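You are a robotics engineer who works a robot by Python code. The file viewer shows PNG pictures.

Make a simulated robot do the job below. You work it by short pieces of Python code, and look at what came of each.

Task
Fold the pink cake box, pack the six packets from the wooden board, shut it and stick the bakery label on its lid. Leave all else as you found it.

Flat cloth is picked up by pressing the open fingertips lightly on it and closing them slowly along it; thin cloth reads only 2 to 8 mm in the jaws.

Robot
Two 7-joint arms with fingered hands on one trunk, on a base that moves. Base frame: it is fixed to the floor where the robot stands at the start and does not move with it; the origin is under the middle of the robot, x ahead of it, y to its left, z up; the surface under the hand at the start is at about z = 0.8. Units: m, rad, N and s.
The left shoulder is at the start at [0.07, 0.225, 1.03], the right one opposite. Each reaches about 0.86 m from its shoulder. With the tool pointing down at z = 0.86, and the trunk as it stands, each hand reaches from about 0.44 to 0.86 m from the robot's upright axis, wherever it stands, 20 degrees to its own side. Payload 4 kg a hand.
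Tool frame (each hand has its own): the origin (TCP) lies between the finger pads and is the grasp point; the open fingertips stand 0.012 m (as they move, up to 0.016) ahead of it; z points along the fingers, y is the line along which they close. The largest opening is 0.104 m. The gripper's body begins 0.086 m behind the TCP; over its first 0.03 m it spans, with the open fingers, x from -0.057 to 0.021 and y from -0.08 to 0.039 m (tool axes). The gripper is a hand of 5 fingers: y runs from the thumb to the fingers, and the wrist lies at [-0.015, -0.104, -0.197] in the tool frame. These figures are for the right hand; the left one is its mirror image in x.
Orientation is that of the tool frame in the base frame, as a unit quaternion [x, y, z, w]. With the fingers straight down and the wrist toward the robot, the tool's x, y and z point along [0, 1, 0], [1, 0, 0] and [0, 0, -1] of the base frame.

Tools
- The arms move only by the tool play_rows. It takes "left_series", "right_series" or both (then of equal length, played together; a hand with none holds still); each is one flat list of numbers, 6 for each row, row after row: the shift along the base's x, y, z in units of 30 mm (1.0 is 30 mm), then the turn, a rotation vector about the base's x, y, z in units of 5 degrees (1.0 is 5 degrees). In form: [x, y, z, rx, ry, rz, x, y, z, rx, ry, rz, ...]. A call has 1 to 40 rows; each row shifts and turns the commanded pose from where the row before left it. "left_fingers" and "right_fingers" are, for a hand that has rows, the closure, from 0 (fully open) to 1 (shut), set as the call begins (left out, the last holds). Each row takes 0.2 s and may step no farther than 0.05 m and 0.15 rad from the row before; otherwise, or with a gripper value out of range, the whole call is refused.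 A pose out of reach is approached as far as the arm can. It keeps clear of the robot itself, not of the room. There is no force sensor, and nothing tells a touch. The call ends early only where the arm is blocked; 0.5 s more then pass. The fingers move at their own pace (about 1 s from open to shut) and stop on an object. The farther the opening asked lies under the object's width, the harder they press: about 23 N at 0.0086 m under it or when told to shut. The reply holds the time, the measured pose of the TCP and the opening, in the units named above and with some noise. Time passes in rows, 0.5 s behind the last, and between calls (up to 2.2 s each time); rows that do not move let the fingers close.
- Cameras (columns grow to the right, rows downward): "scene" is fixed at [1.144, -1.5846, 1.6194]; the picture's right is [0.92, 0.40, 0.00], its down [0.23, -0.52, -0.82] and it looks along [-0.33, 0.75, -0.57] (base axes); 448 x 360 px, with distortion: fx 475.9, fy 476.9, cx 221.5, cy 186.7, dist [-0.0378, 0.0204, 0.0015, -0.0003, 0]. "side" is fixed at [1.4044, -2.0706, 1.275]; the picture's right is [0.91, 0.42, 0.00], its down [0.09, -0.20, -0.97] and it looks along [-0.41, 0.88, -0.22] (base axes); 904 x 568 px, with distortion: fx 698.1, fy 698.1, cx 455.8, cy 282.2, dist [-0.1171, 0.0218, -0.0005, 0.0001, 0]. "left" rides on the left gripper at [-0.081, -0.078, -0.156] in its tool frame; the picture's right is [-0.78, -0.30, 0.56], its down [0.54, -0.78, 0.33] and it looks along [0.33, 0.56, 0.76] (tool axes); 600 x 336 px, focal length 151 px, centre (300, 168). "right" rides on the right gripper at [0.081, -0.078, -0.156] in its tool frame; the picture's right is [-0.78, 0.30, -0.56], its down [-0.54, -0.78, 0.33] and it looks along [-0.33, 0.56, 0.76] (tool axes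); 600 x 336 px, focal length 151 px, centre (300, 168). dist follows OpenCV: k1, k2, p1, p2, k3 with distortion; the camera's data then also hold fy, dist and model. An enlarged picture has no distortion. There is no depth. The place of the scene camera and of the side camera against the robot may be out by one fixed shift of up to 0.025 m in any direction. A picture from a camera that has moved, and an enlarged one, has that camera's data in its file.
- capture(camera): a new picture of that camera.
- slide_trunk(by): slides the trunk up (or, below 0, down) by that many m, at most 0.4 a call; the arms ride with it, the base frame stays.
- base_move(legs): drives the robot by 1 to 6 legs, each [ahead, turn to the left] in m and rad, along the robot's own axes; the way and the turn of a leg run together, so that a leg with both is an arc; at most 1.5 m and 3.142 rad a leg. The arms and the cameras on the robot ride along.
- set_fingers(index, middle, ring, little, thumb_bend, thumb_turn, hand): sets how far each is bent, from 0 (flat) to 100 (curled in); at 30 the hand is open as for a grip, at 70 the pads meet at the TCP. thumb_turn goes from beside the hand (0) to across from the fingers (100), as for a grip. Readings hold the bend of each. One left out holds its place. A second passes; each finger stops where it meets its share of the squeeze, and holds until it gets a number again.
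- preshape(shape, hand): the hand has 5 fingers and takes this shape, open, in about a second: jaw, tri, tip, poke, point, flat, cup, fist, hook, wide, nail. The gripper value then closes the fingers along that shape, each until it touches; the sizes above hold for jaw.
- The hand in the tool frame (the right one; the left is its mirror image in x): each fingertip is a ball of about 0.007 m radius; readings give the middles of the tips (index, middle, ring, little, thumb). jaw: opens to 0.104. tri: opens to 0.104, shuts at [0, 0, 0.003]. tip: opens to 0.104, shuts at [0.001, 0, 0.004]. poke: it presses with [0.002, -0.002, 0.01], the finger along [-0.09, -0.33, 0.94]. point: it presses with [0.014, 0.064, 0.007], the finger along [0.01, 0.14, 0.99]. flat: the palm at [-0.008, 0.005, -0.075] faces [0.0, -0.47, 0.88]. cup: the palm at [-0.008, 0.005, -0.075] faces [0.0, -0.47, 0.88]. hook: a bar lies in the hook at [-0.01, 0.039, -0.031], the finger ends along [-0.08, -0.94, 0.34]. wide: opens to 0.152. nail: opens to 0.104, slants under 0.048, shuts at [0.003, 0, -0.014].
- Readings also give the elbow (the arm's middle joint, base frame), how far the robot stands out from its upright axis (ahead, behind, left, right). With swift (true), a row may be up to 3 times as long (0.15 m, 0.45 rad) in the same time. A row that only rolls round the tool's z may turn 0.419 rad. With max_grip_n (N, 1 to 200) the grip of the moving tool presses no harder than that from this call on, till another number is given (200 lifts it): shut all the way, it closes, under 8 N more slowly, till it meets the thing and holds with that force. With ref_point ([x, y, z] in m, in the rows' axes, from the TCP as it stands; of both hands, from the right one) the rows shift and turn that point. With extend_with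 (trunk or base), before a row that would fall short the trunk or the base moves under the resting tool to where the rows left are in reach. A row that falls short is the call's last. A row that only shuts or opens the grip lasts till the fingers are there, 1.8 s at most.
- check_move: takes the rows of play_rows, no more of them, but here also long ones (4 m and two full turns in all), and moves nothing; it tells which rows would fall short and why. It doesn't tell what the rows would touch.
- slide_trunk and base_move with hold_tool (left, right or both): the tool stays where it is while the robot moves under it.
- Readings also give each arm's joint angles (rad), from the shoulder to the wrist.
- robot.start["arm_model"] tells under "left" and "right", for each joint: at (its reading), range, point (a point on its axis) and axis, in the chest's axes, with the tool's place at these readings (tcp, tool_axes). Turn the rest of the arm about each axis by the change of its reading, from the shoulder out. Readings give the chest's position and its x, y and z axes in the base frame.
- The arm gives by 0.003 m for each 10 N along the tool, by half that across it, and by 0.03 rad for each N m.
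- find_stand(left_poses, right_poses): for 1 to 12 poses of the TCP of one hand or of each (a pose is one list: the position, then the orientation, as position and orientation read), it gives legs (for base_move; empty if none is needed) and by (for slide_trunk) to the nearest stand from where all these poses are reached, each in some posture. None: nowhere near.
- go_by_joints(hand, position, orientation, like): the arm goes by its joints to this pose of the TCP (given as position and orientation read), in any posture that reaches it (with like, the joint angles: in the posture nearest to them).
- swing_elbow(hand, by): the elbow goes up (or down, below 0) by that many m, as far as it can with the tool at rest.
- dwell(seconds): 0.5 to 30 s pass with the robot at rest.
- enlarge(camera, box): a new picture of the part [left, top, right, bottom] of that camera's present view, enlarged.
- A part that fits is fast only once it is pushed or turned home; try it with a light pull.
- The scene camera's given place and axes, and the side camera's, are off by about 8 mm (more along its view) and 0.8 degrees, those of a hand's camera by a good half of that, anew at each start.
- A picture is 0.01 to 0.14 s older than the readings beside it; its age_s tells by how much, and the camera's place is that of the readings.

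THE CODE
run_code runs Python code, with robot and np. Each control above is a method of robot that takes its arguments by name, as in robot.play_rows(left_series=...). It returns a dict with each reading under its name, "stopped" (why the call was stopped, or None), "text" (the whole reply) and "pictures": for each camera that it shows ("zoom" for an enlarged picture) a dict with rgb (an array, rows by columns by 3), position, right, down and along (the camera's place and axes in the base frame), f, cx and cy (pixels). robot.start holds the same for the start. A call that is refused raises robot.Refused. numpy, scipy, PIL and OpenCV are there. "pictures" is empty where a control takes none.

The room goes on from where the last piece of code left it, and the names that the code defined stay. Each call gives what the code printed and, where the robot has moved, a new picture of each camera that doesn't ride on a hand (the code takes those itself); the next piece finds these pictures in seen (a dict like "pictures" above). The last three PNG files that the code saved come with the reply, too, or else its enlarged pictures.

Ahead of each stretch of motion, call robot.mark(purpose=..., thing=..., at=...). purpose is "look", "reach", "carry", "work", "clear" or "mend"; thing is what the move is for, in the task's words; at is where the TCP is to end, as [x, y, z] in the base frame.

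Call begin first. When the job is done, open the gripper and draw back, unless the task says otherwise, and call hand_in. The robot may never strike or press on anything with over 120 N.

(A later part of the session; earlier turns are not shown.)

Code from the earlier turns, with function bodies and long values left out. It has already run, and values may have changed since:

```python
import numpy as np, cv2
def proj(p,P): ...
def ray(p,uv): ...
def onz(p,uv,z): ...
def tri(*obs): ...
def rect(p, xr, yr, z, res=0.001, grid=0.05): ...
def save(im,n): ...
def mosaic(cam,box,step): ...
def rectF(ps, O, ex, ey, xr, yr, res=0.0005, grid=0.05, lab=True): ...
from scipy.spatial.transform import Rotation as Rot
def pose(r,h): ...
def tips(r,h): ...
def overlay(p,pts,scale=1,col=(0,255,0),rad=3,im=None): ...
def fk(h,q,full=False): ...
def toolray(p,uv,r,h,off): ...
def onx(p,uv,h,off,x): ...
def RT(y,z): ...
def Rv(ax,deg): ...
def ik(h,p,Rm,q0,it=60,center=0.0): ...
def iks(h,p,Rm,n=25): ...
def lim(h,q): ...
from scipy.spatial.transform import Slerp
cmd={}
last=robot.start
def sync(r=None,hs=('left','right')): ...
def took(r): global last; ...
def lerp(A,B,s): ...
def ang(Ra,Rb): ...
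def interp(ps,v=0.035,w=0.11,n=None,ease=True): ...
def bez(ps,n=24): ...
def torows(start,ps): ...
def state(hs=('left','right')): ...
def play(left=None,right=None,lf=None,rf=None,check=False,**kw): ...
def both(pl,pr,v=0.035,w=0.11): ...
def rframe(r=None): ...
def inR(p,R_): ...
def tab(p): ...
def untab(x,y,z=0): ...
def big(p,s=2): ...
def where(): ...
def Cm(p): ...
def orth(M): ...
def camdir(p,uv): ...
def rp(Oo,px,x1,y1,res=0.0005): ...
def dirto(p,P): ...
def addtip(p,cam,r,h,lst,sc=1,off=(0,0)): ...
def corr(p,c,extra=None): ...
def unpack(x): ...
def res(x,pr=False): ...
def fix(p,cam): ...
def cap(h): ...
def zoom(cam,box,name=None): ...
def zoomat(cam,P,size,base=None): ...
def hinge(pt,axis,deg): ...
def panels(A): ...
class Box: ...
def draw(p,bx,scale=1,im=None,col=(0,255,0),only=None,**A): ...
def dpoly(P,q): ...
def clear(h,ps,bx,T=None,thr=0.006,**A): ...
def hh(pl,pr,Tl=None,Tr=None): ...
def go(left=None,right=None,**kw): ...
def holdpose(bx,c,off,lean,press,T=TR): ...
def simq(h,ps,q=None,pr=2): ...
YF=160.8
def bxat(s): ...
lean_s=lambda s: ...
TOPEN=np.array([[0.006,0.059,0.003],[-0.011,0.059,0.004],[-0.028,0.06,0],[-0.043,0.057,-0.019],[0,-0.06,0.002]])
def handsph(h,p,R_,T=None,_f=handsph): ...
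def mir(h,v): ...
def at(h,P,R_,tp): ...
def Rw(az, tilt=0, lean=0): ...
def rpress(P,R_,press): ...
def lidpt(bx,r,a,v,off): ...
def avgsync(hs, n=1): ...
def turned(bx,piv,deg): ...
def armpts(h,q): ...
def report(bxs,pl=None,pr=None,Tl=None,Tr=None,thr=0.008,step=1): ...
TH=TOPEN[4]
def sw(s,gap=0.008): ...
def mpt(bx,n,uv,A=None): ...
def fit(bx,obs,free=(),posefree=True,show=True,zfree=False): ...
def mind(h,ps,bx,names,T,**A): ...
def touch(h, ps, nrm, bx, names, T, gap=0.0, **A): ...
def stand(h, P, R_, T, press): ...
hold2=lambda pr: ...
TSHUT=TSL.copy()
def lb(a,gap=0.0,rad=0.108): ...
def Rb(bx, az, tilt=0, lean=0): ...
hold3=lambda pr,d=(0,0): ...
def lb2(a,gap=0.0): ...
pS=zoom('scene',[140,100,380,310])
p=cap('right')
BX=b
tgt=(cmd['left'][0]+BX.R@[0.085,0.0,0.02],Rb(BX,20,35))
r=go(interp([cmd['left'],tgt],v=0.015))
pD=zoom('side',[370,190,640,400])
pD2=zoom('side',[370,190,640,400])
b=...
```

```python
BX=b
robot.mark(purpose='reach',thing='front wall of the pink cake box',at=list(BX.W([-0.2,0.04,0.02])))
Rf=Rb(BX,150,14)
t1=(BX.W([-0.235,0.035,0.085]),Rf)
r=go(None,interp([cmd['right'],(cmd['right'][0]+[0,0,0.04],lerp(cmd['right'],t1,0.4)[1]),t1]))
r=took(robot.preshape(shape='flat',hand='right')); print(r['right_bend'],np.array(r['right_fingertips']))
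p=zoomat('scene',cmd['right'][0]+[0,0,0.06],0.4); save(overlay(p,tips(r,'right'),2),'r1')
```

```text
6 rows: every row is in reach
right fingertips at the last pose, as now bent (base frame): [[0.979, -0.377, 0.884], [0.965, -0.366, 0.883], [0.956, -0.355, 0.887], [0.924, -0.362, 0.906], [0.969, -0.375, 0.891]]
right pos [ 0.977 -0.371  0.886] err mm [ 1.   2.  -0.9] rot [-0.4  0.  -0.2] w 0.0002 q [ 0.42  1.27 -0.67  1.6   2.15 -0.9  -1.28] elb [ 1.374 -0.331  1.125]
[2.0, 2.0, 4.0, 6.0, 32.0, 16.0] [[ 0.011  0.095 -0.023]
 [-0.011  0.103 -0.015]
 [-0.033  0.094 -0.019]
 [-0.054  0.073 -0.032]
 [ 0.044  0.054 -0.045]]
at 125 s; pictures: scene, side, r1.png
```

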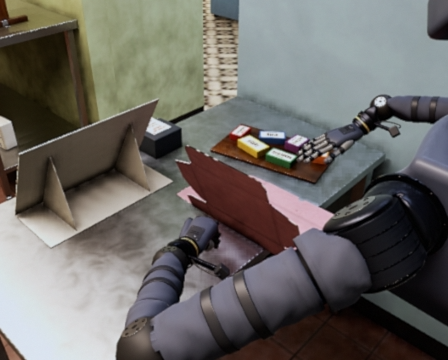

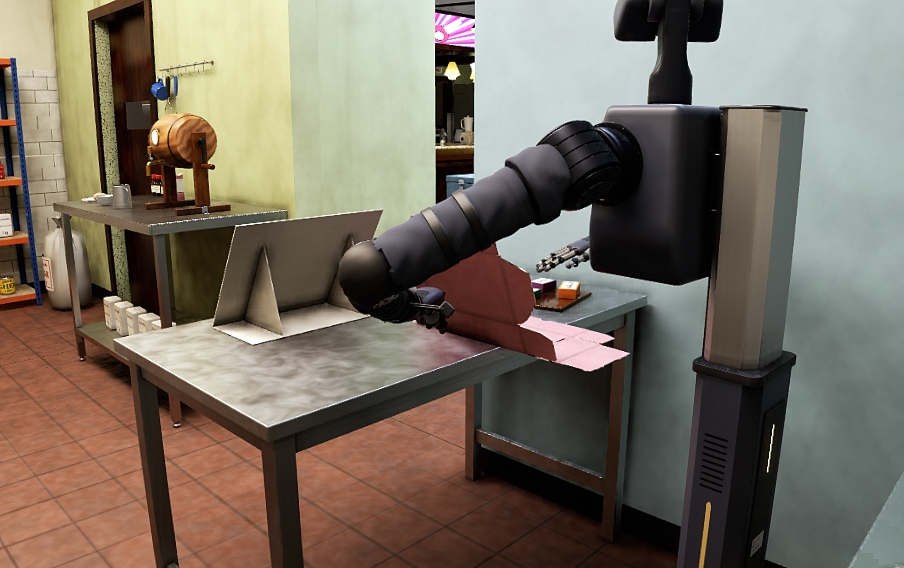

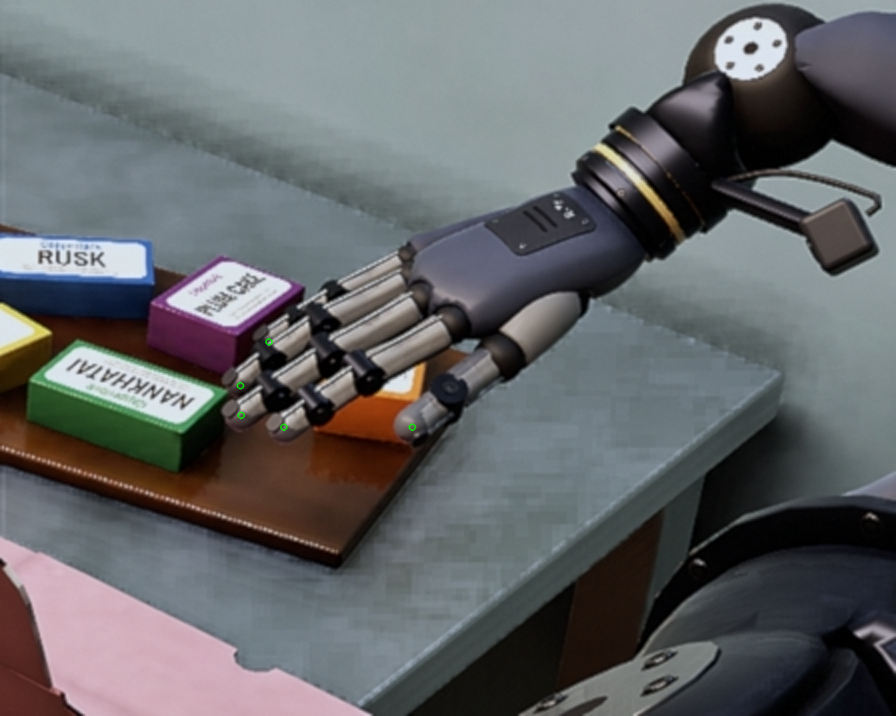

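```python
TFL=np.array(last['right_fingertips'])
def standp(h,P,R_,T,i,press):
    p,_=at(h,P,R_,T[i]); low=min((p+R_@mir(h,t))[2] for t in T)-0.0075; return (p+[0,0,0.8023-press-low],R_)
Rf=Rb(BX,142,22); hold4=lambda pr: standp('right',BX.W([-0.146,-0.035,0]),Rf,TFL,1,pr)
print(BX.loc([hold4(0)[0]+Rf@t for t in TFL]))
for a in (160,168,176): print(a,clear('right',hold4(0),BX,TFL,0.008,B=a,L=0))
P_,r_,lab_=handsph('right',*hold4(0),TFL); print([(l,tab(x).round(3),round(x[2]-rr,3)) for x,rr,l in zip(P_,r_,lab_) if x[2]-rr<0.83 and tab(x)[1]>-0.06 and tab(x)[0]<1.03])
B1=interp([cmd['right'],hold4(-0.02)],ease=False)+interp([hold4(-0.02),hold4(0.007)],n=3,ease=False)
A1=interp([cmd['left'],lb2(68,0.012)],n=len(B1))
A2=interp([A1[-1]]+[lb2(a,0.002*(a>120)) for a in np.linspace(70,160,14)],v=0.016)
report(BX,A1,B1,TSHUT,TFL,thr=0.01,step=2); r=play(A1+A2,B1,check=True)
```

```text
[[-0.141 -0.011  0.012]
 [-0.146 -0.035  0.009]
 [-0.168 -0.046  0.008]
 [-0.2   -0.048  0.013]
 [-0.156  0.043  0.018]]
160 {'F:f1tip': 1, 'F:f2tip': 4, 'F:f0tip': 4, 'table:f2tip': 3}
168 {'F:f1tip': 1, 'F:f2tip': 4, 'F:f0tip': 4, 'T:palm': 3, 'T:f1': 5, 'table:f2tip': 3}
176 {'F:f1tip': 1, 'F:f2tip': 4, 'F:f0tip': 4, 'L:thtip': -6, 'L:f1tip': -8, 'L:f0': -4, 'L:f0tip': -9, 'L:f1': 2, 'T:f3tip': -5, 'T:thtip': -8, 'T:f1tip': -8, 'T:th': -9, 'T:f2tip': -7, 'T:f0': -5, 'T:f2': -6, 'T:f3': -8, 'T:f0tip': -4, 'T:f1': 0, 'table:f2tip': 3}
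[('f3', array([ 1.004, -0.023]), np.float64(0.829)), ('f3', array([ 0.998, -0.029]), np.float64(0.826)), ('f3', array([ 0.992, -0.036]), np.float64(0.822)), ('f3', array([ 0.986, -0.042]), np.float64(0.819)), ('f3', array([ 0.98 , -0.049]), np.float64(0.816)), ('f3', array([ 0.974, -0.055]), np.float64(0.812)), ('palm', array([ 1.027, -0.005]), np.float64(0.829)), ('palm', array([ 1.018, -0.014]), np.float64(0.828))]
0 LR 327  l(lim 0.85)  r(lim 0.70) 
2 LR 298  l(lim 0.94)  r(lim 0.71) 
4 LR 279  l(lim 1.04)  r(lim 0.77) 
6 LR 268  l(lim 1.04)  r(lim 0.84) F:thtip=3 F:f1tip=-6 F:f2tip=0 F:f0=5 F:f0tip=-3 F:f1=10 table:f2tip=-4
17 rows: every row is in reach
left fingertips at the last pose, as now bent (base frame): [[0.845, -0.615, 0.834], [0.829, -0.598, 0.832], [0.813, -0.608, 0.837], [0.797, -0.605, 0.848], [0.836, -0.604, 0.838]]
right fingertips at the last pose, as now bent (base frame): [[0.902, -0.448, 0.808], [0.88, -0.435, 0.807], [0.876, -0.411, 0.809], [0.885, -0.379, 0.811], [0.956, -0.447, 0.815]]
at 127 s; pictures: scene, side
```

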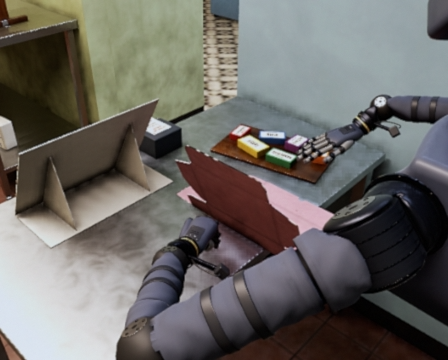

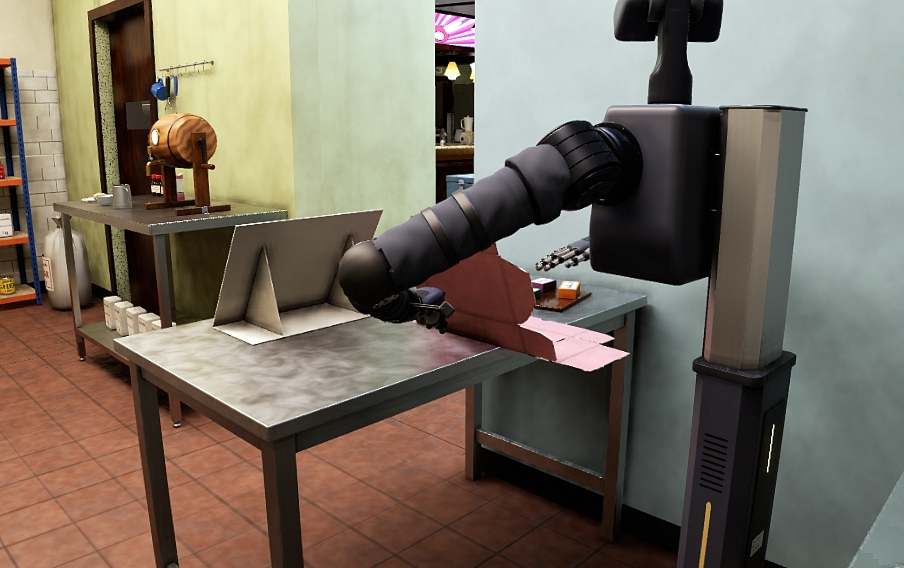

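```python
Rf=Rb(BX,138,22)@Rv([0,0.7,0.7],-7); hold4=lambda pr: standp('right',BX.W([-0.141,-0.03,0]),Rf,TFL,1,pr)
T_=BX.loc([hold4(0)[0]+Rf@t for t in TFL])
if T_[2,2]<T_[0,2]: Rf=Rb(BX,138,22)@Rv([0,0.7,0.7],7); T_=BX.loc([hold4(0)[0]+Rf@t for t in TFL])
print(T_)
B1=interp([cmd['right'],hold4(-0.02)],ease=False)+interp([hold4(-0.02),hold4(0.007)],n=3,ease=False)
A1=interp([cmd['left'],lb2(68,0.012)],n=len(B1))
robot.mark(purpose='work',thing='back wall of the pink cake box',at=list(lb2(176)[0]))
r=go(A1+A2,B1); print(BX.loc(tips(r,'left')),BX.loc(tips(r,'right')))
pD=zoom('side',[380,220,650,400]); save(draw(pD,BX,1.3,B=160,L=0),'r2')
```

```text
[[-0.135 -0.006  0.009]
 [-0.141 -0.03   0.008]
 [-0.163 -0.041  0.01 ]
 [-0.194 -0.041  0.017]
 [-0.149  0.049  0.011]]
17 rows: every row is in reach
left fingertips at the last pose, as now bent (base frame): [[0.845, -0.615, 0.834], [0.829, -0.598, 0.832], [0.813, -0.608, 0.837], [0.797, -0.605, 0.848], [0.836, -0.604, 0.838]]
right fingertips at the last pose, as now bent (base frame): [[0.905, -0.455, 0.805], [0.884, -0.442, 0.807], [0.88, -0.419, 0.811], [0.891, -0.387, 0.815], [0.96, -0.456, 0.808]]
left pos [ 0.835 -0.612  0.847] err mm [-5.7 -2.1  9.3] rot [0.6 0.7 0.5] w 0.0 q [ 1.46  0.32 -2.12  1.49 -0.35  0.03  1.81] elb [ 0.825 -1.026  1.172]
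right pos [ 0.964 -0.398  0.749] err mm [ 0.8 -0.5  0.2] rot [-0.8  0.1  0.1] w 0.0 q [ 0.13  1.   -0.6   1.42  2.28 -0.61 -1.72] elb [ 1.373 -0.371  1.037]
[[ 0.039 -0.016  0.044]
 [ 0.034 -0.035  0.045]
 [ 0.043 -0.048  0.048]
 [ 0.047 -0.063  0.059]
 [ 0.031 -0.026  0.049]] [[-0.135 -0.006  0.006]
 [-0.14  -0.03   0.008]
 [-0.161 -0.041  0.01 ]
 [-0.195 -0.041  0.016]
 [-0.151  0.045  0.008]]
at 131 s; pictures: scene, side, r2.png
```

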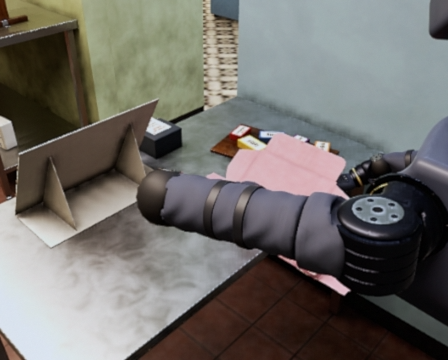

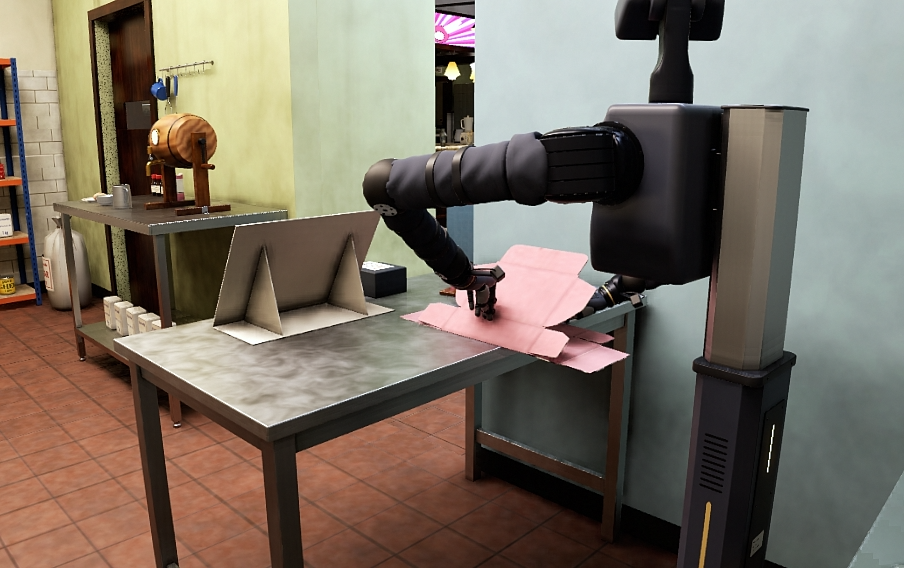

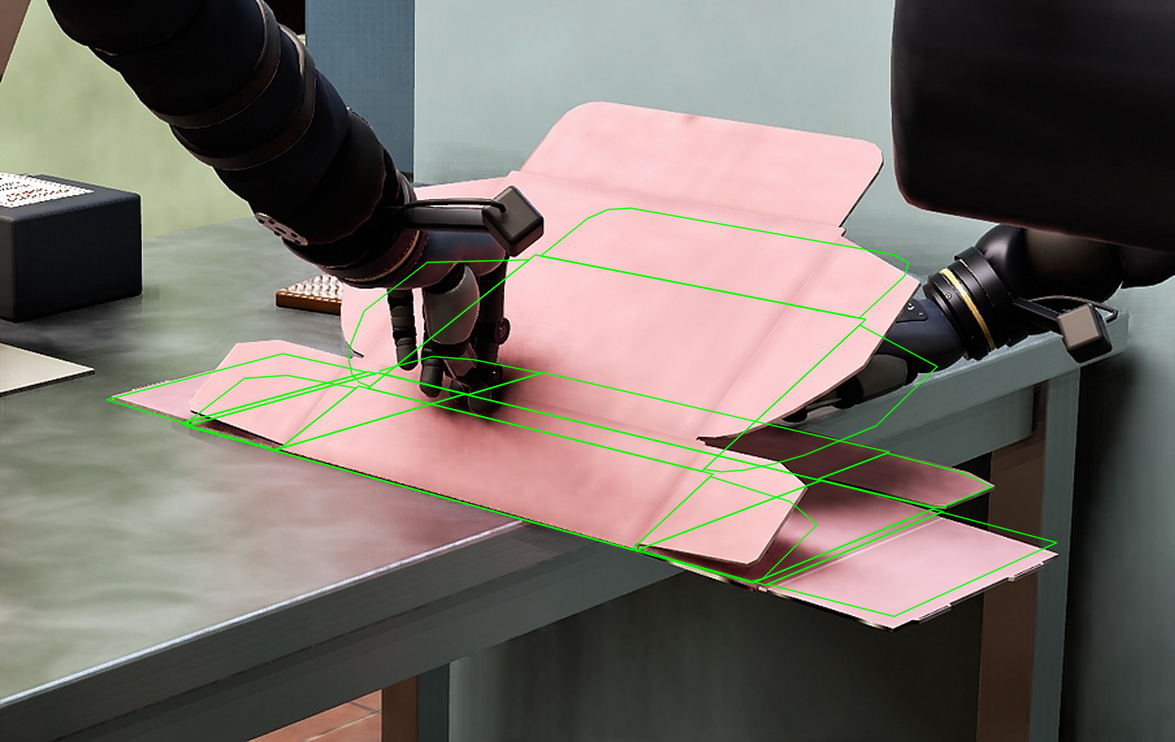

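```python
robot.mark(purpose='clear',thing='back wall of the pink cake box',at=list(lb2(62,0.012)[0]))
A2=interp([cmd['left']]+[lb2(a,0.002*(a>120)) for a in np.linspace(145,66,10)]+[lb2(62,0.012)],v=0.02)
r=go(A2)
pD=zoom('side',[370,190,640,400]); save(draw(pD,BX,1.3),'r2')
pS=zoom('scene',[140,100,380,310]); save(draw(pS,BX,2.5),'r1')
```

```text
10 rows: every row is in reach
left fingertips at the last pose, as now bent (base frame): [[0.806, -0.728, 0.86], [0.788, -0.721, 0.865], [0.773, -0.725, 0.865], [0.757, -0.73, 0.875], [0.798, -0.724, 0.872]]
left pos [ 0.8   -0.726  0.861] err mm [-1.9  1.1 -5.8] rot [-0.2  0.1  0.2] w 0.0 q [ 0.51  0.63 -0.96  1.35 -0.3   0.8   1.03] elb [ 0.95  -1.175  0.986]
at 134 s; pictures: scene, side, r2.png, r1.png
```

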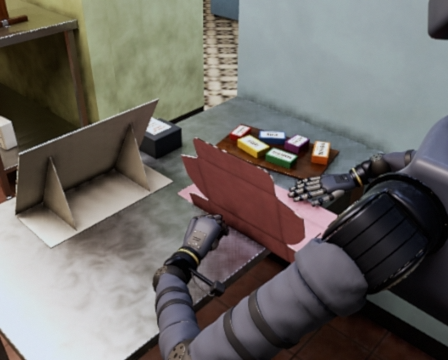

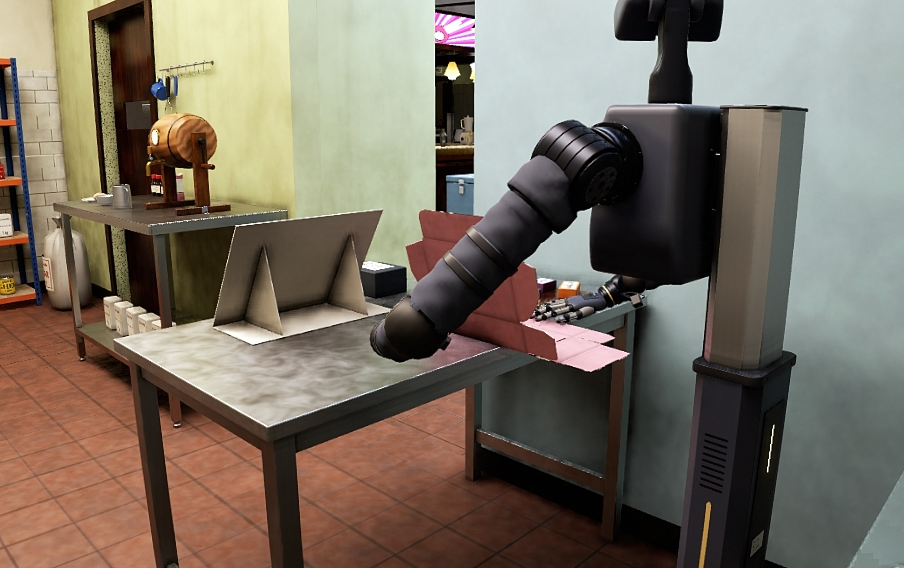

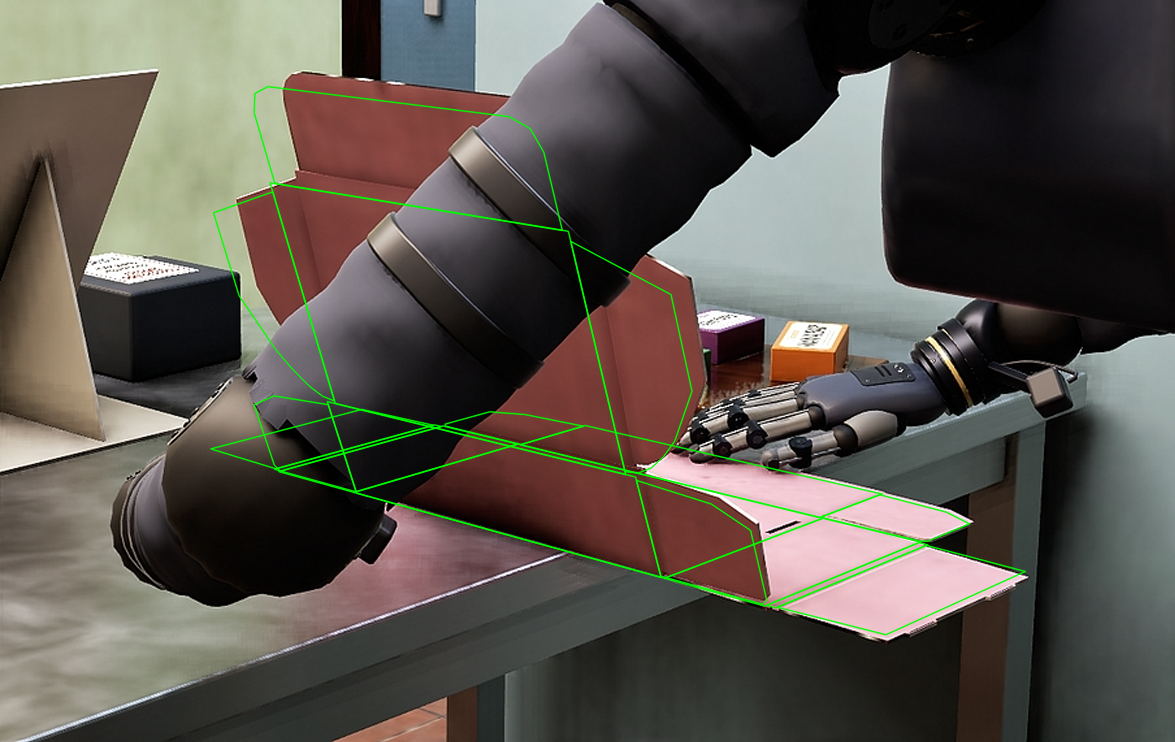

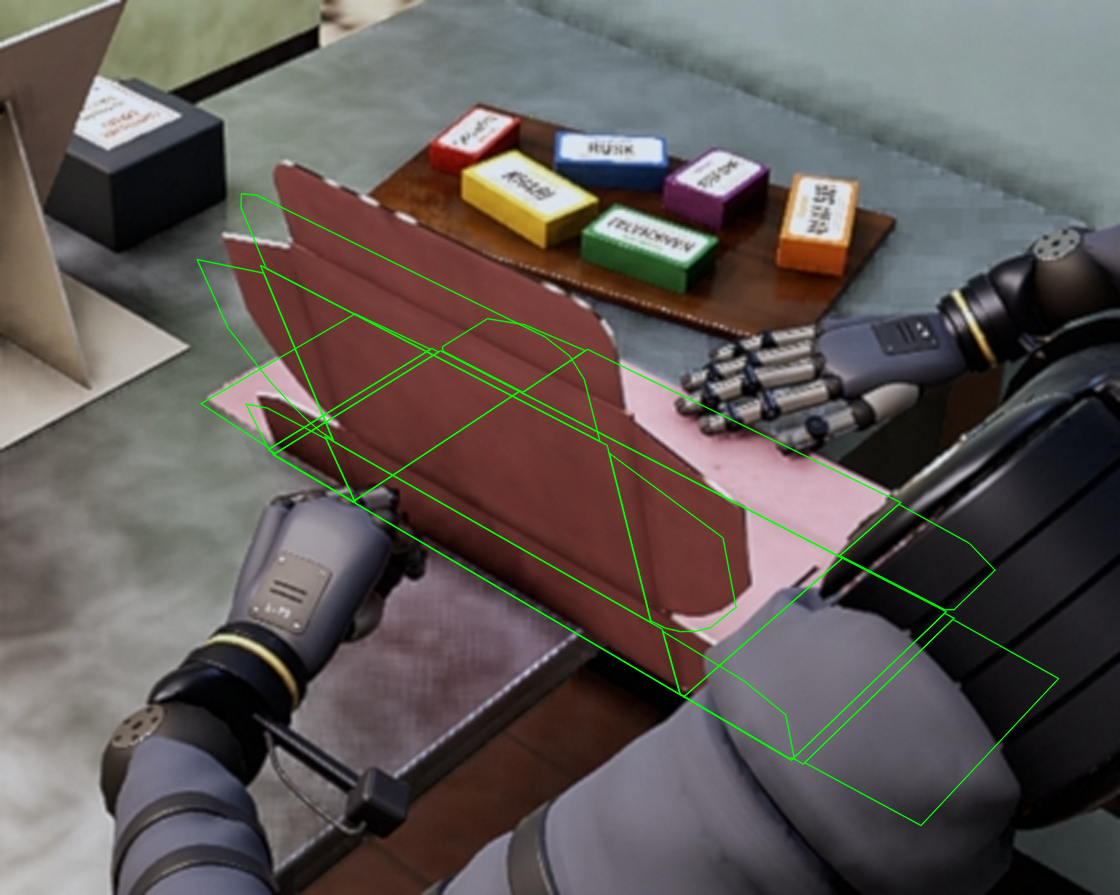

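```python
BX=fit(Box(BX.o,BX.yaw,{'B':76,'L':0}),[(pD,1.3,(758,523),'eB1',(.1405,.209)),(pD,1.3,(695,278),'W1',(.294,.188)),(pD,1.3,(237,201),'W2',(.294,-.188)),(pD,1.3,(296,171),'L',(.3245,-.1225)),(pD,1.3,(972,522),'eF1',(-.1405,.209)),(pD,1.3,(662,577),'base',(.085,.131)),(pS,2.5,(205,393),'I2',(.078,-.285)),(pS,2.5,(223,236),'W2',(.294,-.188)),(pS,2.5,(633,414),'L',(.3245,.1225)),(pS,2.5,(258,397),'eB2',(.1405,-.209)),(pS,2.5,(746,510),'W1',(.294,.188))],('B','L'))
# shift by 0.085 along +u, then pivot
BS=Box(BX.W([0.088,0,0]),BX.yaw,BX.A); piv2=np.array([0.018,-0.004,0]); tot2=(YF-360)-BS.yaw
BF=turned(BS,piv2,tot2); print(tab(BS.o),tab(BF.o),tot2)
for azs,pt in ((100,(-0.088,0.25)),(115,(-0.088,0.25)),(115,(-0.088,0.268))):
    def sw2(s,gap=0.0):
        b=turned(BS,piv2,tot2*s); return at('left',b.W([pt[0]-gap,pt[1],-0.016]),Rw(azs+(140-azs)*s,20),TH)
    Rq=Rb(BS,152,14); ss=np.linspace(0,1,5)
    report([turned(BS,piv2,tot2*s) for s in ss],[sw2(s) for s in ss],[standp('right',BS.W(piv2),Rq,TFL,1,0)],TOPEN,TFL,thr=0.012)
    r=play([sw2(0)]+[sw2(s) for s in ss],check=True)
```

```text
box [ 1.012 -0.263] yaw -89.7 {'B': 74.6, 'L': -0.5} res [0.3 1.9 0.9 1.9 0.6 1.7 4.6 0.4 0.5 2.1 0.5]
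[ 1.012 -0.351] [ 1.026 -0.373] -90.29998424389053
0 LR -12  l(lim 0.52) I1:thtip=0 I1:th=0 L:arm=23 T:arm=27 W1:arm=-35 r(lim 0.75) base:f3tip=9 base:f1tip=0 base:f2tip=1 base:f0tip=5 table:f1tip=3
1 LR 46  l(lim 0.31) I1:thtip=0 I1:th=1 r(lim 0.75) base:f3tip=9 base:f1tip=0 base:f2tip=1 base:f0tip=5 table:f1tip=3
2 LR 96  l(lim 0.20) I1:thtip=0 I1:th=1 r(lim 0.75) base:f3tip=9 base:f1tip=0 base:f2tip=1 base:f0tip=5 table:f1tip=3
3 LR 124  l(lim 0.27) I1:thtip=0 I1:th=2 r(lim 0.75) base:f3tip=9 base:f1tip=0 base:f2tip=1 base:f0tip=5 table:f1tip=3
4 LR 162  l(lim 0.47) I1:thtip=1 I1:th=2 r(lim 0.75) base:f3tip=9 base:f1tip=0 base:f2tip=1 base:f0tip=5 table:f1tip=3
6 rows: every row is in reach
left fingertips at the last pose, as now bent (base frame): [[0.824, -0.907, 0.804], [0.805, -0.908, 0.803], [0.795, -0.92, 0.807], [0.781, -0.928, 0.819], [0.813, -0.901, 0.81]]
0 LR -11  l(lim 0.56) I1:thtip=0 I1:th=0 W1:arm=11 r(lim 0.75) base:f3tip=9 base:f1tip=0 base:f2tip=1 base:f0tip=5 table:f1tip=3
1 LR 46  l(lim 0.30) I1:thtip=0 I1:th=1 r(lim 0.75) base:f3tip=9 base:f1tip=0 base:f2tip=1 base:f0tip=5 table:f1tip=3
2 LR 92  l(lim 0.19) I1:thtip=0 I1:th=1 r(lim 0.75) base:f3tip=9 base:f1tip=0 base:f2tip=1 base:f0tip=5 table:f1tip=3
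3 LR 126  l(lim 0.26) I1:thtip=0 I1:th=2 r(lim 0.75) base:f3tip=9 base:f1tip=0 base:f2tip=1 base:f0tip=5 table:f1tip=3
4 LR 162  l(lim 0.47) I1:thtip=1 I1:th=2 r(lim 0.75) base:f3tip=9 base:f1tip=0 base:f2tip=1 base:f0tip=5 table:f1tip=3
6 rows: every row is in reach
left fingertips at the last pose, as now bent (base frame): [[0.824, -0.907, 0.804], [0.805, -0.908, 0.803], [0.795, -0.92, 0.807], [0.781, -0.928, 0.819], [0.813, -0.901, 0.81]]
0 LR 0  l(lim 0.54) I1:thtip=1 I1:th=1 W1:arm=27 r(lim 0.75) base:f3tip=9 base:f1tip=0 base:f2tip=1 base:f0tip=5 table:f1tip=3
1 LR 58  l(lim 0.27) I1:thtip=1 I1:th=2 r(lim 0.75) base:f3tip=9 base:f1tip=0 base:f2tip=1 base:f0tip=5 table:f1tip=3
2 LR 109  l(lim 0.16) I1:thtip=1 I1:th=2 r(lim 0.75) base:f3tip=9 base:f1tip=0 base:f2tip=1 base:f0tip=5 table:f1tip=3
3 LR 144  l(lim 0.25) I1:thtip=1 I1:th=2 r(lim 0.75) base:f3tip=9 base:f1tip=0 base:f2tip=1 base:f0tip=5 table:f1tip=3
4 LR 180  l(lim 0.48) I1:thtip=1 I1:th=3 r(lim 0.75) base:f3tip=9 base:f1tip=0 base:f2tip=1 base:f0tip=5 table:f1tip=3
6 rows: every row is in reach
left fingertips at the last pose, as now bent (base frame): [[0.818, -0.924, 0.804], [0.799, -0.925, 0.803], [0.789, -0.937, 0.807], [0.774, -0.945, 0.819], [0.806, -0.918, 0.81]]
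at 134 s; pictures: scene, side
```

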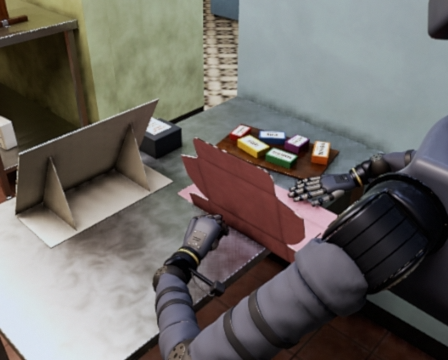

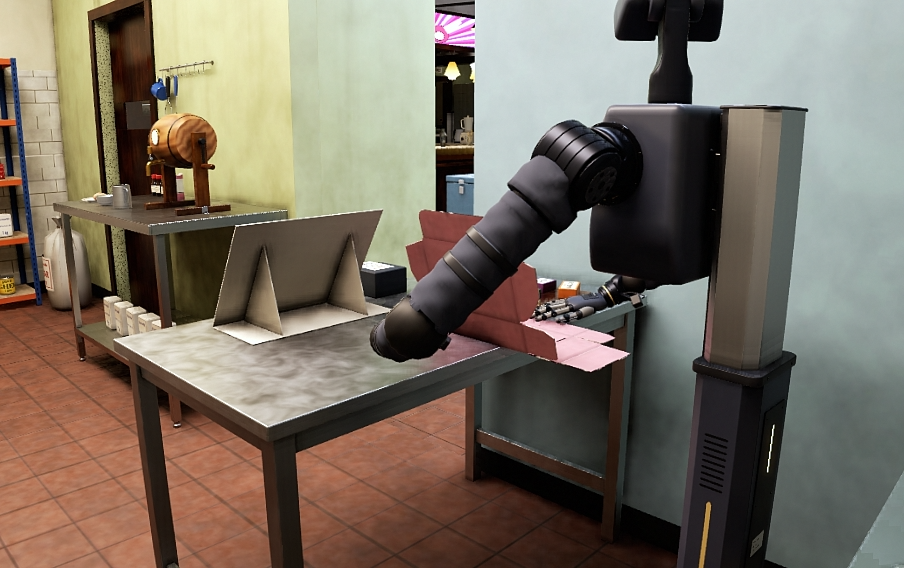

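```python
piv2=np.array([0.058,-0.045,0]); tot2=(YF-360)-BX.yaw; BF=turned(BX,piv2,tot2); print(tab(BF.o))
Rq=Rb(BX,148,10); rpv=lambda pr: standp('right',BX.W(piv2),Rq,TFL,1,pr); print(BX.loc([rpv(0)[0]+Rq@t for t in TFL]))
def sw2(s,gap=0.0,azs=112):
    b=turned(BX,piv2,tot2*s); ps=at('left',b.W([-0.085,0.25,-0.018]),Rw(azs+(140-azs)*s,12),[-0.012,0,0.003])
    return touch('left',ps,b.R@[-1,0,0],b,['I1','S1'],TSHUT,gap)
ss=np.linspace(0,1,7)
report([turned(BX,piv2,tot2*s) for s in ss],[sw2(s) for s in ss],[rpv(0)],TSHUT,TFL,thr=0.012)
s0=sw2(0,0.015); c0=cmd['left']
w1=(BX.W([0.26,0.12,0.09]),lerp(c0,s0,0.2)[1]); w2=(BX.W([0.22,0.30,0.07]),lerp(c0,s0,0.7)[1]); w3=(BX.W([0.0,0.27,0.05]),s0[1]); w4=(s0[0]+BX.R@[-0.01,0,0.06],s0[1])
from scipy.interpolate import splprep,splev
def spl(ps,n=40):
    P=np.array([p for p,_ in ps]); d=np.r_[0,np.cumsum([np.linalg.norm(b[0]-a[0])+0.15*ang(a[1],b[1]) for a,b in zip(ps[:-1],ps[1:])])]; d/=d[-1]
    from scipy.interpolate import PchipInterpolator
    f=PchipInterpolator(d,P); sl=Slerp(d,Rot.from_matrix([R_ for _,R_ in ps])); t=np.linspace(0,1,n)
    return [(f(x),sl(x).as_matrix()) for x in t]
A1=interp(spl([c0,w1,w2,w3,w4,s0]),v=0.04)
B1=interp(spl([cmd['right'],(cmd['right'][0]+[0,0,0.03],cmd['right'][1]),rpv(-0.03),rpv(-0.008)]),n=10)+interp([rpv(-0.008),rpv(0.005)],n=2,ease=False)
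report(BX,A1,B1,TSHUT,TFL,thr=0.012,step=2)
A2=interp([s0]+[sw2(s) for s in np.linspace(0,1,13)],v=0.028); r=play(A1+A2,B1,check=True); simq('left',A1+A2,pr=4)
```

```text
[ 1.025 -0.366]
[[ 0.062 -0.021  0.014]
 [ 0.058 -0.045  0.008]
 [ 0.038 -0.059  0.01 ]
 [ 0.007 -0.064  0.019]
 [ 0.042  0.03   0.029]]
0 LR 52  l(lim 0.36) eF1:f3tip=3 eF1:f2=12 eF1:f3=9 S1:f3tip=7 P1:f3tip=3 P1:f3=10 I1:f3tip=0 I1:thtip=11 I1:th=5 I1:f3=11 W1:arm=17 r(lim 0.82) base:f3tip=11 base:f1tip=0 base:f2tip=2 base:f0tip=6 table:f1tip=3
1 LR 97  l(lim 0.49) eF1:f3tip=7 eF1:f2=10 eF1:f3=11 S1:f3tip=10 P1:f3tip=6 P1:f3=11 I1:f3tip=0 I1:f3=10 r(lim 0.82) base:f3tip=11 base:f1tip=0 base:f2tip=2 base:f0tip=6 table:f1tip=3
2 LR 151  l(lim 0.30) eF1:f2=11 P1:f3tip=11 I1:f3tip=0 I1:f3=9 r(lim 0.82) base:f3tip=11 base:f1tip=0 base:f2tip=2 base:f0tip=6 table:f1tip=3
3 LR 206  l(lim 0.17) I1:f3tip=0 I1:f3=8 r(lim 0.82) base:f3tip=11 base:f1tip=0 base:f2tip=2 base:f0tip=6 table:f1tip=3
4 LR 250  l(lim 0.13) I1:f3tip=0 I1:f2tip=12 I1:f2=10 I1:f3=7 r(lim 0.82) base:f3tip=11 base:f1tip=0 base:f2tip=2 base:f0tip=6 table:f1tip=3
5 LR 266  l(lim 0.19) I1:f3tip=0 I1:f2tip=8 I1:f2=5 I1:f3=7 r(lim 0.82) base:f3tip=11 base:f1tip=0 base:f2tip=2 base:f0tip=6 table:f1tip=3
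6 LR 286  l(lim 0.35) I1:f3tip=1 I1:f2tip=4 I1:f2=0 I1:f3=7 I1:f1=7 r(lim 0.82) base:f3tip=11 base:f1tip=0 base:f2tip=2 base:f0tip=6 B:f3tip=4 B:f2tip=7 table:f1tip=3
0 LR 289  l(lim 1.07)  r(lim 0.65) F:thtip=10 F:f1tip=7 F:f2tip=9 F:f0tip=8 table:f1tip=9
2 LR 312  l(lim 0.82)  r(lim 0.88) 
4 LR 309  l(lim 0.56)  r(lim 0.80) 
6 LR 273  l(lim 0.28)  r(lim 0.75) 
8 LR 273  l(lim 0.06)  r(lim 0.77) 
10 LR 240  l(lim 0.02 ERR)  r(lim 0.82) base:f1tip=2 base:f2tip=4 base:f0tip=7 table:f1tip=4
12 LR 164  l(lim 0.03)  r(lim 0.84) base:f3tip=6 base:f1tip=-5 base:f2tip=-3 base:f0tip=1 table:f1tip=-2
14 LR 93  l(lim 0.21)  r(lim 0.84) base:f3tip=6 base:f1tip=-5 base:f2tip=-3 base:f0tip=1 table:f1tip=-2
16 LR 44  l(lim 0.43)  r(lim 0.84) base:f3tip=6 base:f1tip=-5 base:f2tip=-3 base:f0tip=1 table:f1tip=-2
18 LR 46  l(lim 0.30)  r(lim 0.84) base:f3tip=6 base:f1tip=-5 base:f2tip=-3 base:f0tip=1 table:f1tip=-2
20 LR 52  l(lim 0.36) eF1:f3tip=3 eF1:f2=12 eF1:f3=9 r(lim 0.84) base:f3tip=6 base:f1tip=-5 base:f2tip=-3 base:f0tip=1 table:f1tip=-2
42 rows: left hand would fall short: row 10, 11, 12, 13, 14, 15, 16, 17, 18, 19, 20, 21, 22, 23, 24, 25, 26, 27, 28 (row 10: joint 4 at its end (1 is at the shoulder); short by 0.004 m and 0.017 rad; another posture of the arm reaches the last pose; with extend_with the robot looks for a place from which the rows are in reach)
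left fingertips at the last pose, as now bent (base frame): [[0.885, -0.95, 0.783], [0.866, -0.951, 0.781], [0.855, -0.963, 0.786], [0.84, -0.969, 0.797], [0.873, -0.943, 0.788]]
right fingertips at the last pose, as now bent (base frame): [[0.829, -0.633, 0.812], [0.806, -0.622, 0.809], [0.799, -0.599, 0.812], [0.805, -0.567, 0.819], [0.879, -0.628, 0.827]]
0 [ 0.48  0.7  -0.96  1.44 -0.3   0.77  1.05] 0.0 1.07 elb [0.201 0.426 0.992] wr [0.451 0.274 0.889] 0.507
4 [ 0.15  1.17 -0.86  1.95 -0.15  0.6   0.92] 0.0 0.56 elb [0.104 0.523 1.081] wr [0.32  0.347 0.943] 0.392
8 [-0.24  1.32 -0.87  2.45 -0.03  0.    0.52] 0.0 0.06 elb [0.059 0.541 1.124] wr [0.168 0.282 0.991] 0.255
12 [ 0.08  0.69 -1.23  2.48  0.09 -0.9   0.27] 0.0 0.03 elb [0.099 0.421 0.955] wr [0.164 0.123 1.015] 0.247
16 [ 0.24  0.1  -1.31  2.08  0.05 -1.21  0.27] 0.0 0.43 elb [0.153 0.238 0.9  ] wr [ 0.197 -0.045  1.021] 0.358
20 [ 0.25 -0.04 -1.37  1.73 -0.01 -0.99  0.32] 0.0 0.36 elb [0.155 0.191 0.902] wr [ 0.205 -0.111  0.958] 0.447
24 [ 0.05  0.19 -1.33  2.02 -0.16 -1.03  0.33] 0.0 0.5 elb [0.091 0.267 0.893] wr [ 0.157 -0.029  0.958] 0.376
28 [-0.12  0.5  -1.24  2.26 -0.27 -0.94  0.4 ] 0.0 0.25 elb [0.04  0.367 0.922] wr [0.127 0.07  0.958] 0.31
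32 [-0.16  0.86 -1.13  2.38 -0.29 -0.77  0.62] 0.0 0.13 elb [0.041 0.463 0.992] wr [0.133 0.168 0.958] 0.276
36 [-0.1   1.16 -1.02  2.35 -0.24 -0.55  0.89] 0.0 0.16 elb [0.065 0.52  1.071] wr [0.176 0.253 0.958] 0.284
40 [ 0.06  1.27 -0.97  2.19 -0.   -0.38  0.9 ] 0.0 0.32 elb [0.088 0.536 1.108] wr [0.247 0.315 0.958] 0.329
41 [ 0.09  1.27 -0.97  2.17  0.05 -0.36  0.87] 0.0 0.35 elb [0.091 0.536 1.108] wr [0.257 0.321 0.958] 0.336
at 134 s; pictures: scene, side
```

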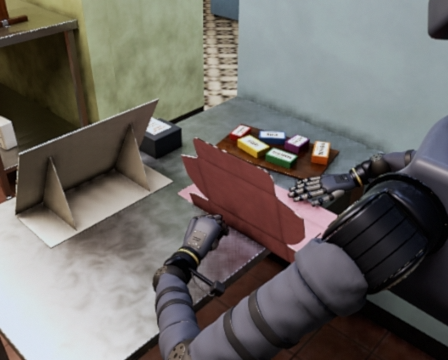

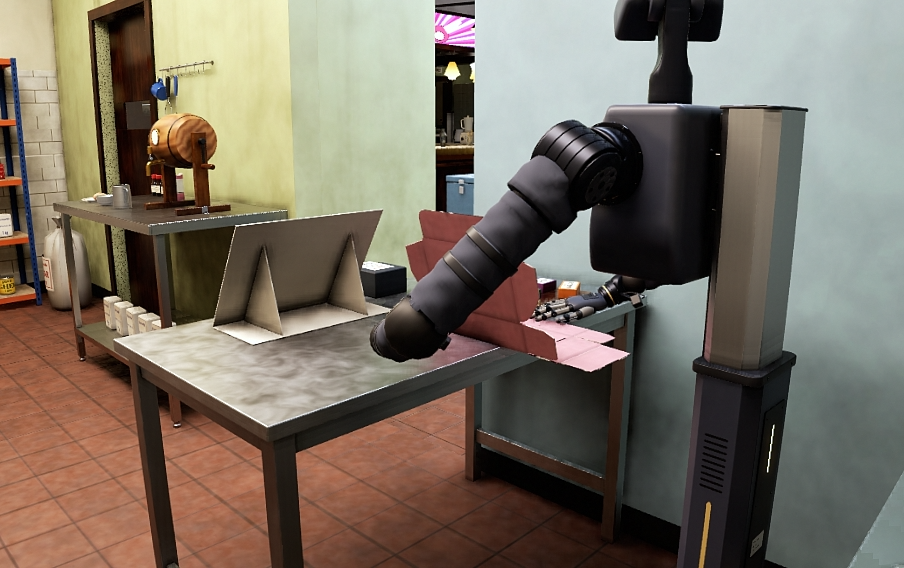

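```python
robot.mark(purpose='reach',thing='pink cake box',at=list(s0[0]))
r=took(robot.slide_trunk(by=0.10,hold_tool='both')); state(); print(r['chest position'],r['t']); sync()
c0=cmd['left']
A1=interp(spl([c0,w1,w2,w3,w4,s0]),v=0.04)
B1=interp(spl([cmd['right'],(cmd['right'][0]+[0,0,0.03],cmd['right'][1]),rpv(-0.03),rpv(-0.008)]),n=10)+interp([rpv(-0.008),rpv(0.005)],n=2,ease=False)
report(BX,A1,B1,TSHUT,TFL,thr=0.008,step=2)
r=play(A1+A2,B1,check=True); simq('left',A1+A2,pr=4)
```

```text
left pos [ 0.8   -0.726  0.861] err mm [-1.9  0.9 -6.2] rot [-0.   0.1  0.2] w 0.0 q [ 0.49  0.42 -0.95  0.88 -0.32  1.06  0.85] elb [ 0.962 -1.112  1.053]
right pos [ 0.964 -0.398  0.75 ] err mm [ 0.5 -0.5  1.3] rot [-1.   0.2  0.2] w 0.0961 q [ 0.19  0.74 -0.58  1.    2.31 -0.76 -2.02] elb [ 1.331 -0.418  1.076]
[1.2979, -0.8749, 1.3203] 136.0
0 LR 288  l(lim 0.88)  r(lim 0.63) 
2 LR 311  l(lim 1.10)  r(lim 0.85) 
4 LR 308  l(lim 0.90)  r(lim 1.08) 
6 LR 273  l(lim 0.61)  r(lim 1.04) 
8 LR 272  l(lim 0.40)  r(lim 1.05) 
10 LR 241  l(lim 0.29)  r(lim 1.01) base:f1tip=2 base:f2tip=4 base:f0tip=7 table:f1tip=4
12 LR 165  l(lim 0.34)  r(lim 0.99) base:f3tip=6 base:f1tip=-5 base:f2tip=-3 base:f0tip=1 table:f1tip=-2
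14 LR 93  l(lim 0.48)  r(lim 0.99) base:f3tip=6 base:f1tip=-5 base:f2tip=-3 base:f0tip=1 table:f1tip=-2
16 LR 44  l(lim 0.58)  r(lim 0.98) base:f3tip=6 base:f1tip=-5 base:f2tip=-3 base:f0tip=1 table:f1tip=-2
18 LR 44  l(lim 0.35)  r(lim 0.98) base:f3tip=6 base:f1tip=-5 base:f2tip=-3 base:f0tip=1 table:f1tip=-2
20 LR 52  l(lim 0.36) eF1:f3tip=3 r(lim 0.98) base:f3tip=6 base:f1tip=-5 base:f2tip=-3 base:f0tip=1 table:f1tip=-2
42 rows: every row is in reach
left fingertips at the last pose, as now bent (base frame): [[0.886, -0.951, 0.786], [0.867, -0.952, 0.784], [0.856, -0.964, 0.789], [0.841, -0.97, 0.8], [0.874, -0.945, 0.791]]
right fingertips at the last pose, as now bent (base frame): [[0.828, -0.633, 0.81], [0.806, -0.622, 0.807], [0.798, -0.599, 0.81], [0.804, -0.567, 0.818], [0.879, -0.628, 0.825]]
0 [ 0.45  0.48 -0.95  0.98 -0.32  1.03  0.86] 0.0 0.89 elb [0.211 0.364 1.055] wr [0.453 0.274 0.884] 0.583
4 [ 0.12  0.95 -0.89  1.62 -0.24  0.77  0.82] 0.0 0.9 elb [0.106 0.484 1.118] wr [0.323 0.349 0.942] 0.472
8 [-0.2   1.11 -0.98  2.11 -0.18  0.17  0.54] 0.0 0.4 elb [0.049 0.514 1.161] wr [0.171 0.284 0.991] 0.35
12 [ 0.06  0.71 -1.3   2.17 -0.04 -0.57  0.34] 0.0 0.34 elb [0.091 0.425 1.058] wr [0.164 0.126 1.015] 0.334
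16 [ 0.12  0.15 -1.29  1.83 -0.   -0.88  0.21] 0.0 0.55 elb [0.116 0.255 0.994] wr [ 0.198 -0.043  1.021] 0.422
20 [ 0.15 -0.06 -1.32  1.42 -0.07 -0.67  0.27] 0.0 0.35 elb [0.124 0.188 0.996] wr [ 0.206 -0.11   0.958] 0.512
24 [-0.02  0.19 -1.27  1.71 -0.22 -0.69  0.33] 0.0 0.59 elb [0.068 0.267 0.992] wr [ 0.158 -0.028  0.958] 0.451
28 [-0.16  0.47 -1.2   1.93 -0.35 -0.63  0.48] 0.0 0.58 elb [0.029 0.359 1.021] wr [0.128 0.071 0.958] 0.398
32 [-0.21  0.75 -1.1   2.03 -0.42 -0.5   0.71] 0.0 0.48 elb [0.025 0.438 1.071] wr [0.134 0.17  0.958] 0.372
36 [-0.18  0.95 -0.98  2.   -0.4  -0.35  0.91] 0.0 0.51 elb [0.043 0.485 1.117] wr [0.177 0.254 0.958] 0.379
40 [-0.02  1.04 -0.96  1.86 -0.19 -0.22  0.92] 0.0 0.65 elb [0.078 0.502 1.139] wr [0.248 0.316 0.958] 0.414
41 [ 0.01  1.05 -0.97  1.84 -0.14 -0.2   0.9 ] 0.0 0.67 elb [0.083 0.502 1.141] wr [0.258 0.322 0.958] 0.42
at 136 s; pictures: scene, side
```

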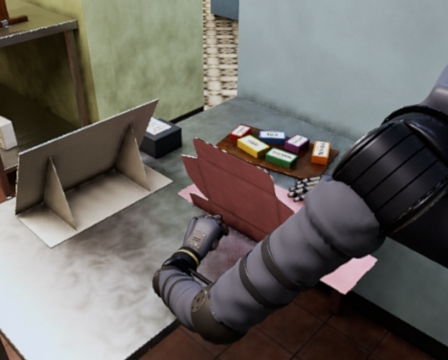

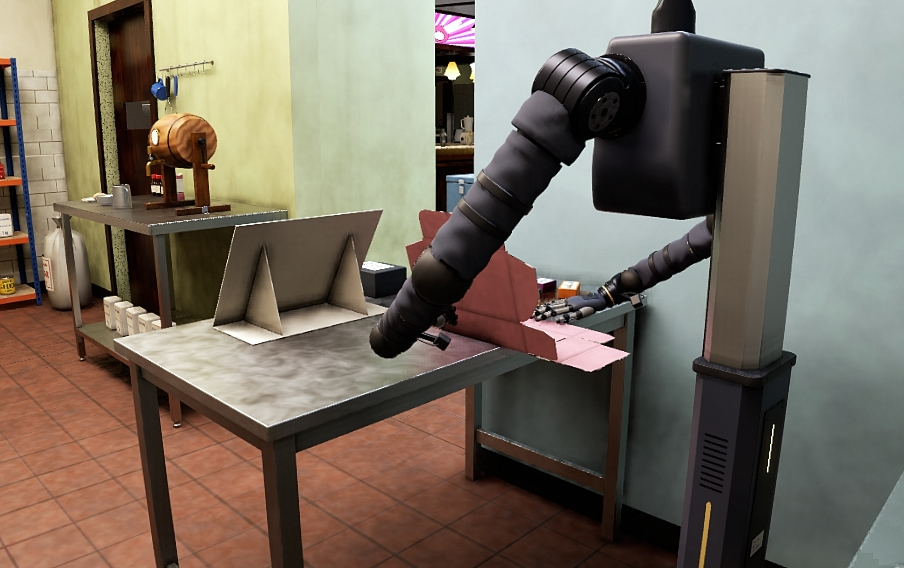

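```python
def sw2(s,gap=0.0,azs=112):
    b=turned(BX,piv2,tot2*s); ps=at('left',b.W([-0.085,0.255,-0.028]),Rw(azs+(140-azs)*s,12),[-0.012,0,0.003])
    return touch('left',ps,b.R@[-1,0,0],b,['I1','S1'],TSHUT,gap)
s0=sw2(0,0.012); w4=(s0[0]+BX.R@[-0.01,0,0.06],s0[1])
A1=interp(spl([c0,w1,w2,w3,w4,s0]),v=0.04)
print([clear('left',a,BX,TSHUT,0.004) for a in A1[-5:]],clear('left',sw2(0),BX,TSHUT,0.006))
r=go(A1,B1); print(BX.loc(tips(r,'right')),BX.loc(tips(r,'left')))
p=zoomat('side',BX.W([0,0.1,0.05]),0.55); save(draw(p,BX,1.3),'r1')
```

```text
[{}, {}, {}, {}, {}] {'eF1:f3': 6, 'P1:f3tip': 5, 'I1:f3tip': 1, 'I1:th': 0, 'I1:f3': 4}
21 rows: every row is in reach
left fingertips at the last pose, as now bent (base frame): [[1.163, -0.562, 0.776], [1.146, -0.554, 0.774], [1.131, -0.56, 0.779], [1.115, -0.558, 0.79], [1.156, -0.551, 0.781]]
right fingertips at the last pose, as now bent (base frame): [[0.828, -0.633, 0.81], [0.806, -0.622, 0.807], [0.798, -0.599, 0.81], [0.804, -0.567, 0.818], [0.879, -0.628, 0.825]]
left pos [ 1.158 -0.557  0.781] err mm [-0.9  0.5  4.5] rot [ 0.2 -0.2 -0.1] w 0.0 q [ 0.28 -0.03 -1.5   1.41 -0.11 -0.66  0.52] elb [ 1.072 -0.994  1.003]
right pos [ 0.89  -0.566  0.77 ] err mm [-0.9  1.6 -1.9] rot [ 0.3  0.  -0.2] w 0.0001 q [ 0.59  0.7  -1.26  1.35  1.63 -0.38 -0.94] elb [ 1.246 -0.398  1.105]
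[[ 0.062 -0.023  0.008]
 [ 0.059 -0.049  0.007]
 [ 0.039 -0.062  0.008]
 [ 0.007 -0.067  0.017]
 [ 0.041  0.024  0.024]] [[-0.114  0.271 -0.023]
 [-0.116  0.252 -0.024]
 [-0.105  0.24  -0.018]
 [-0.102  0.225 -0.008]
 [-0.123  0.26  -0.016]]
at 141 s; pictures: scene, side, r1.png
```

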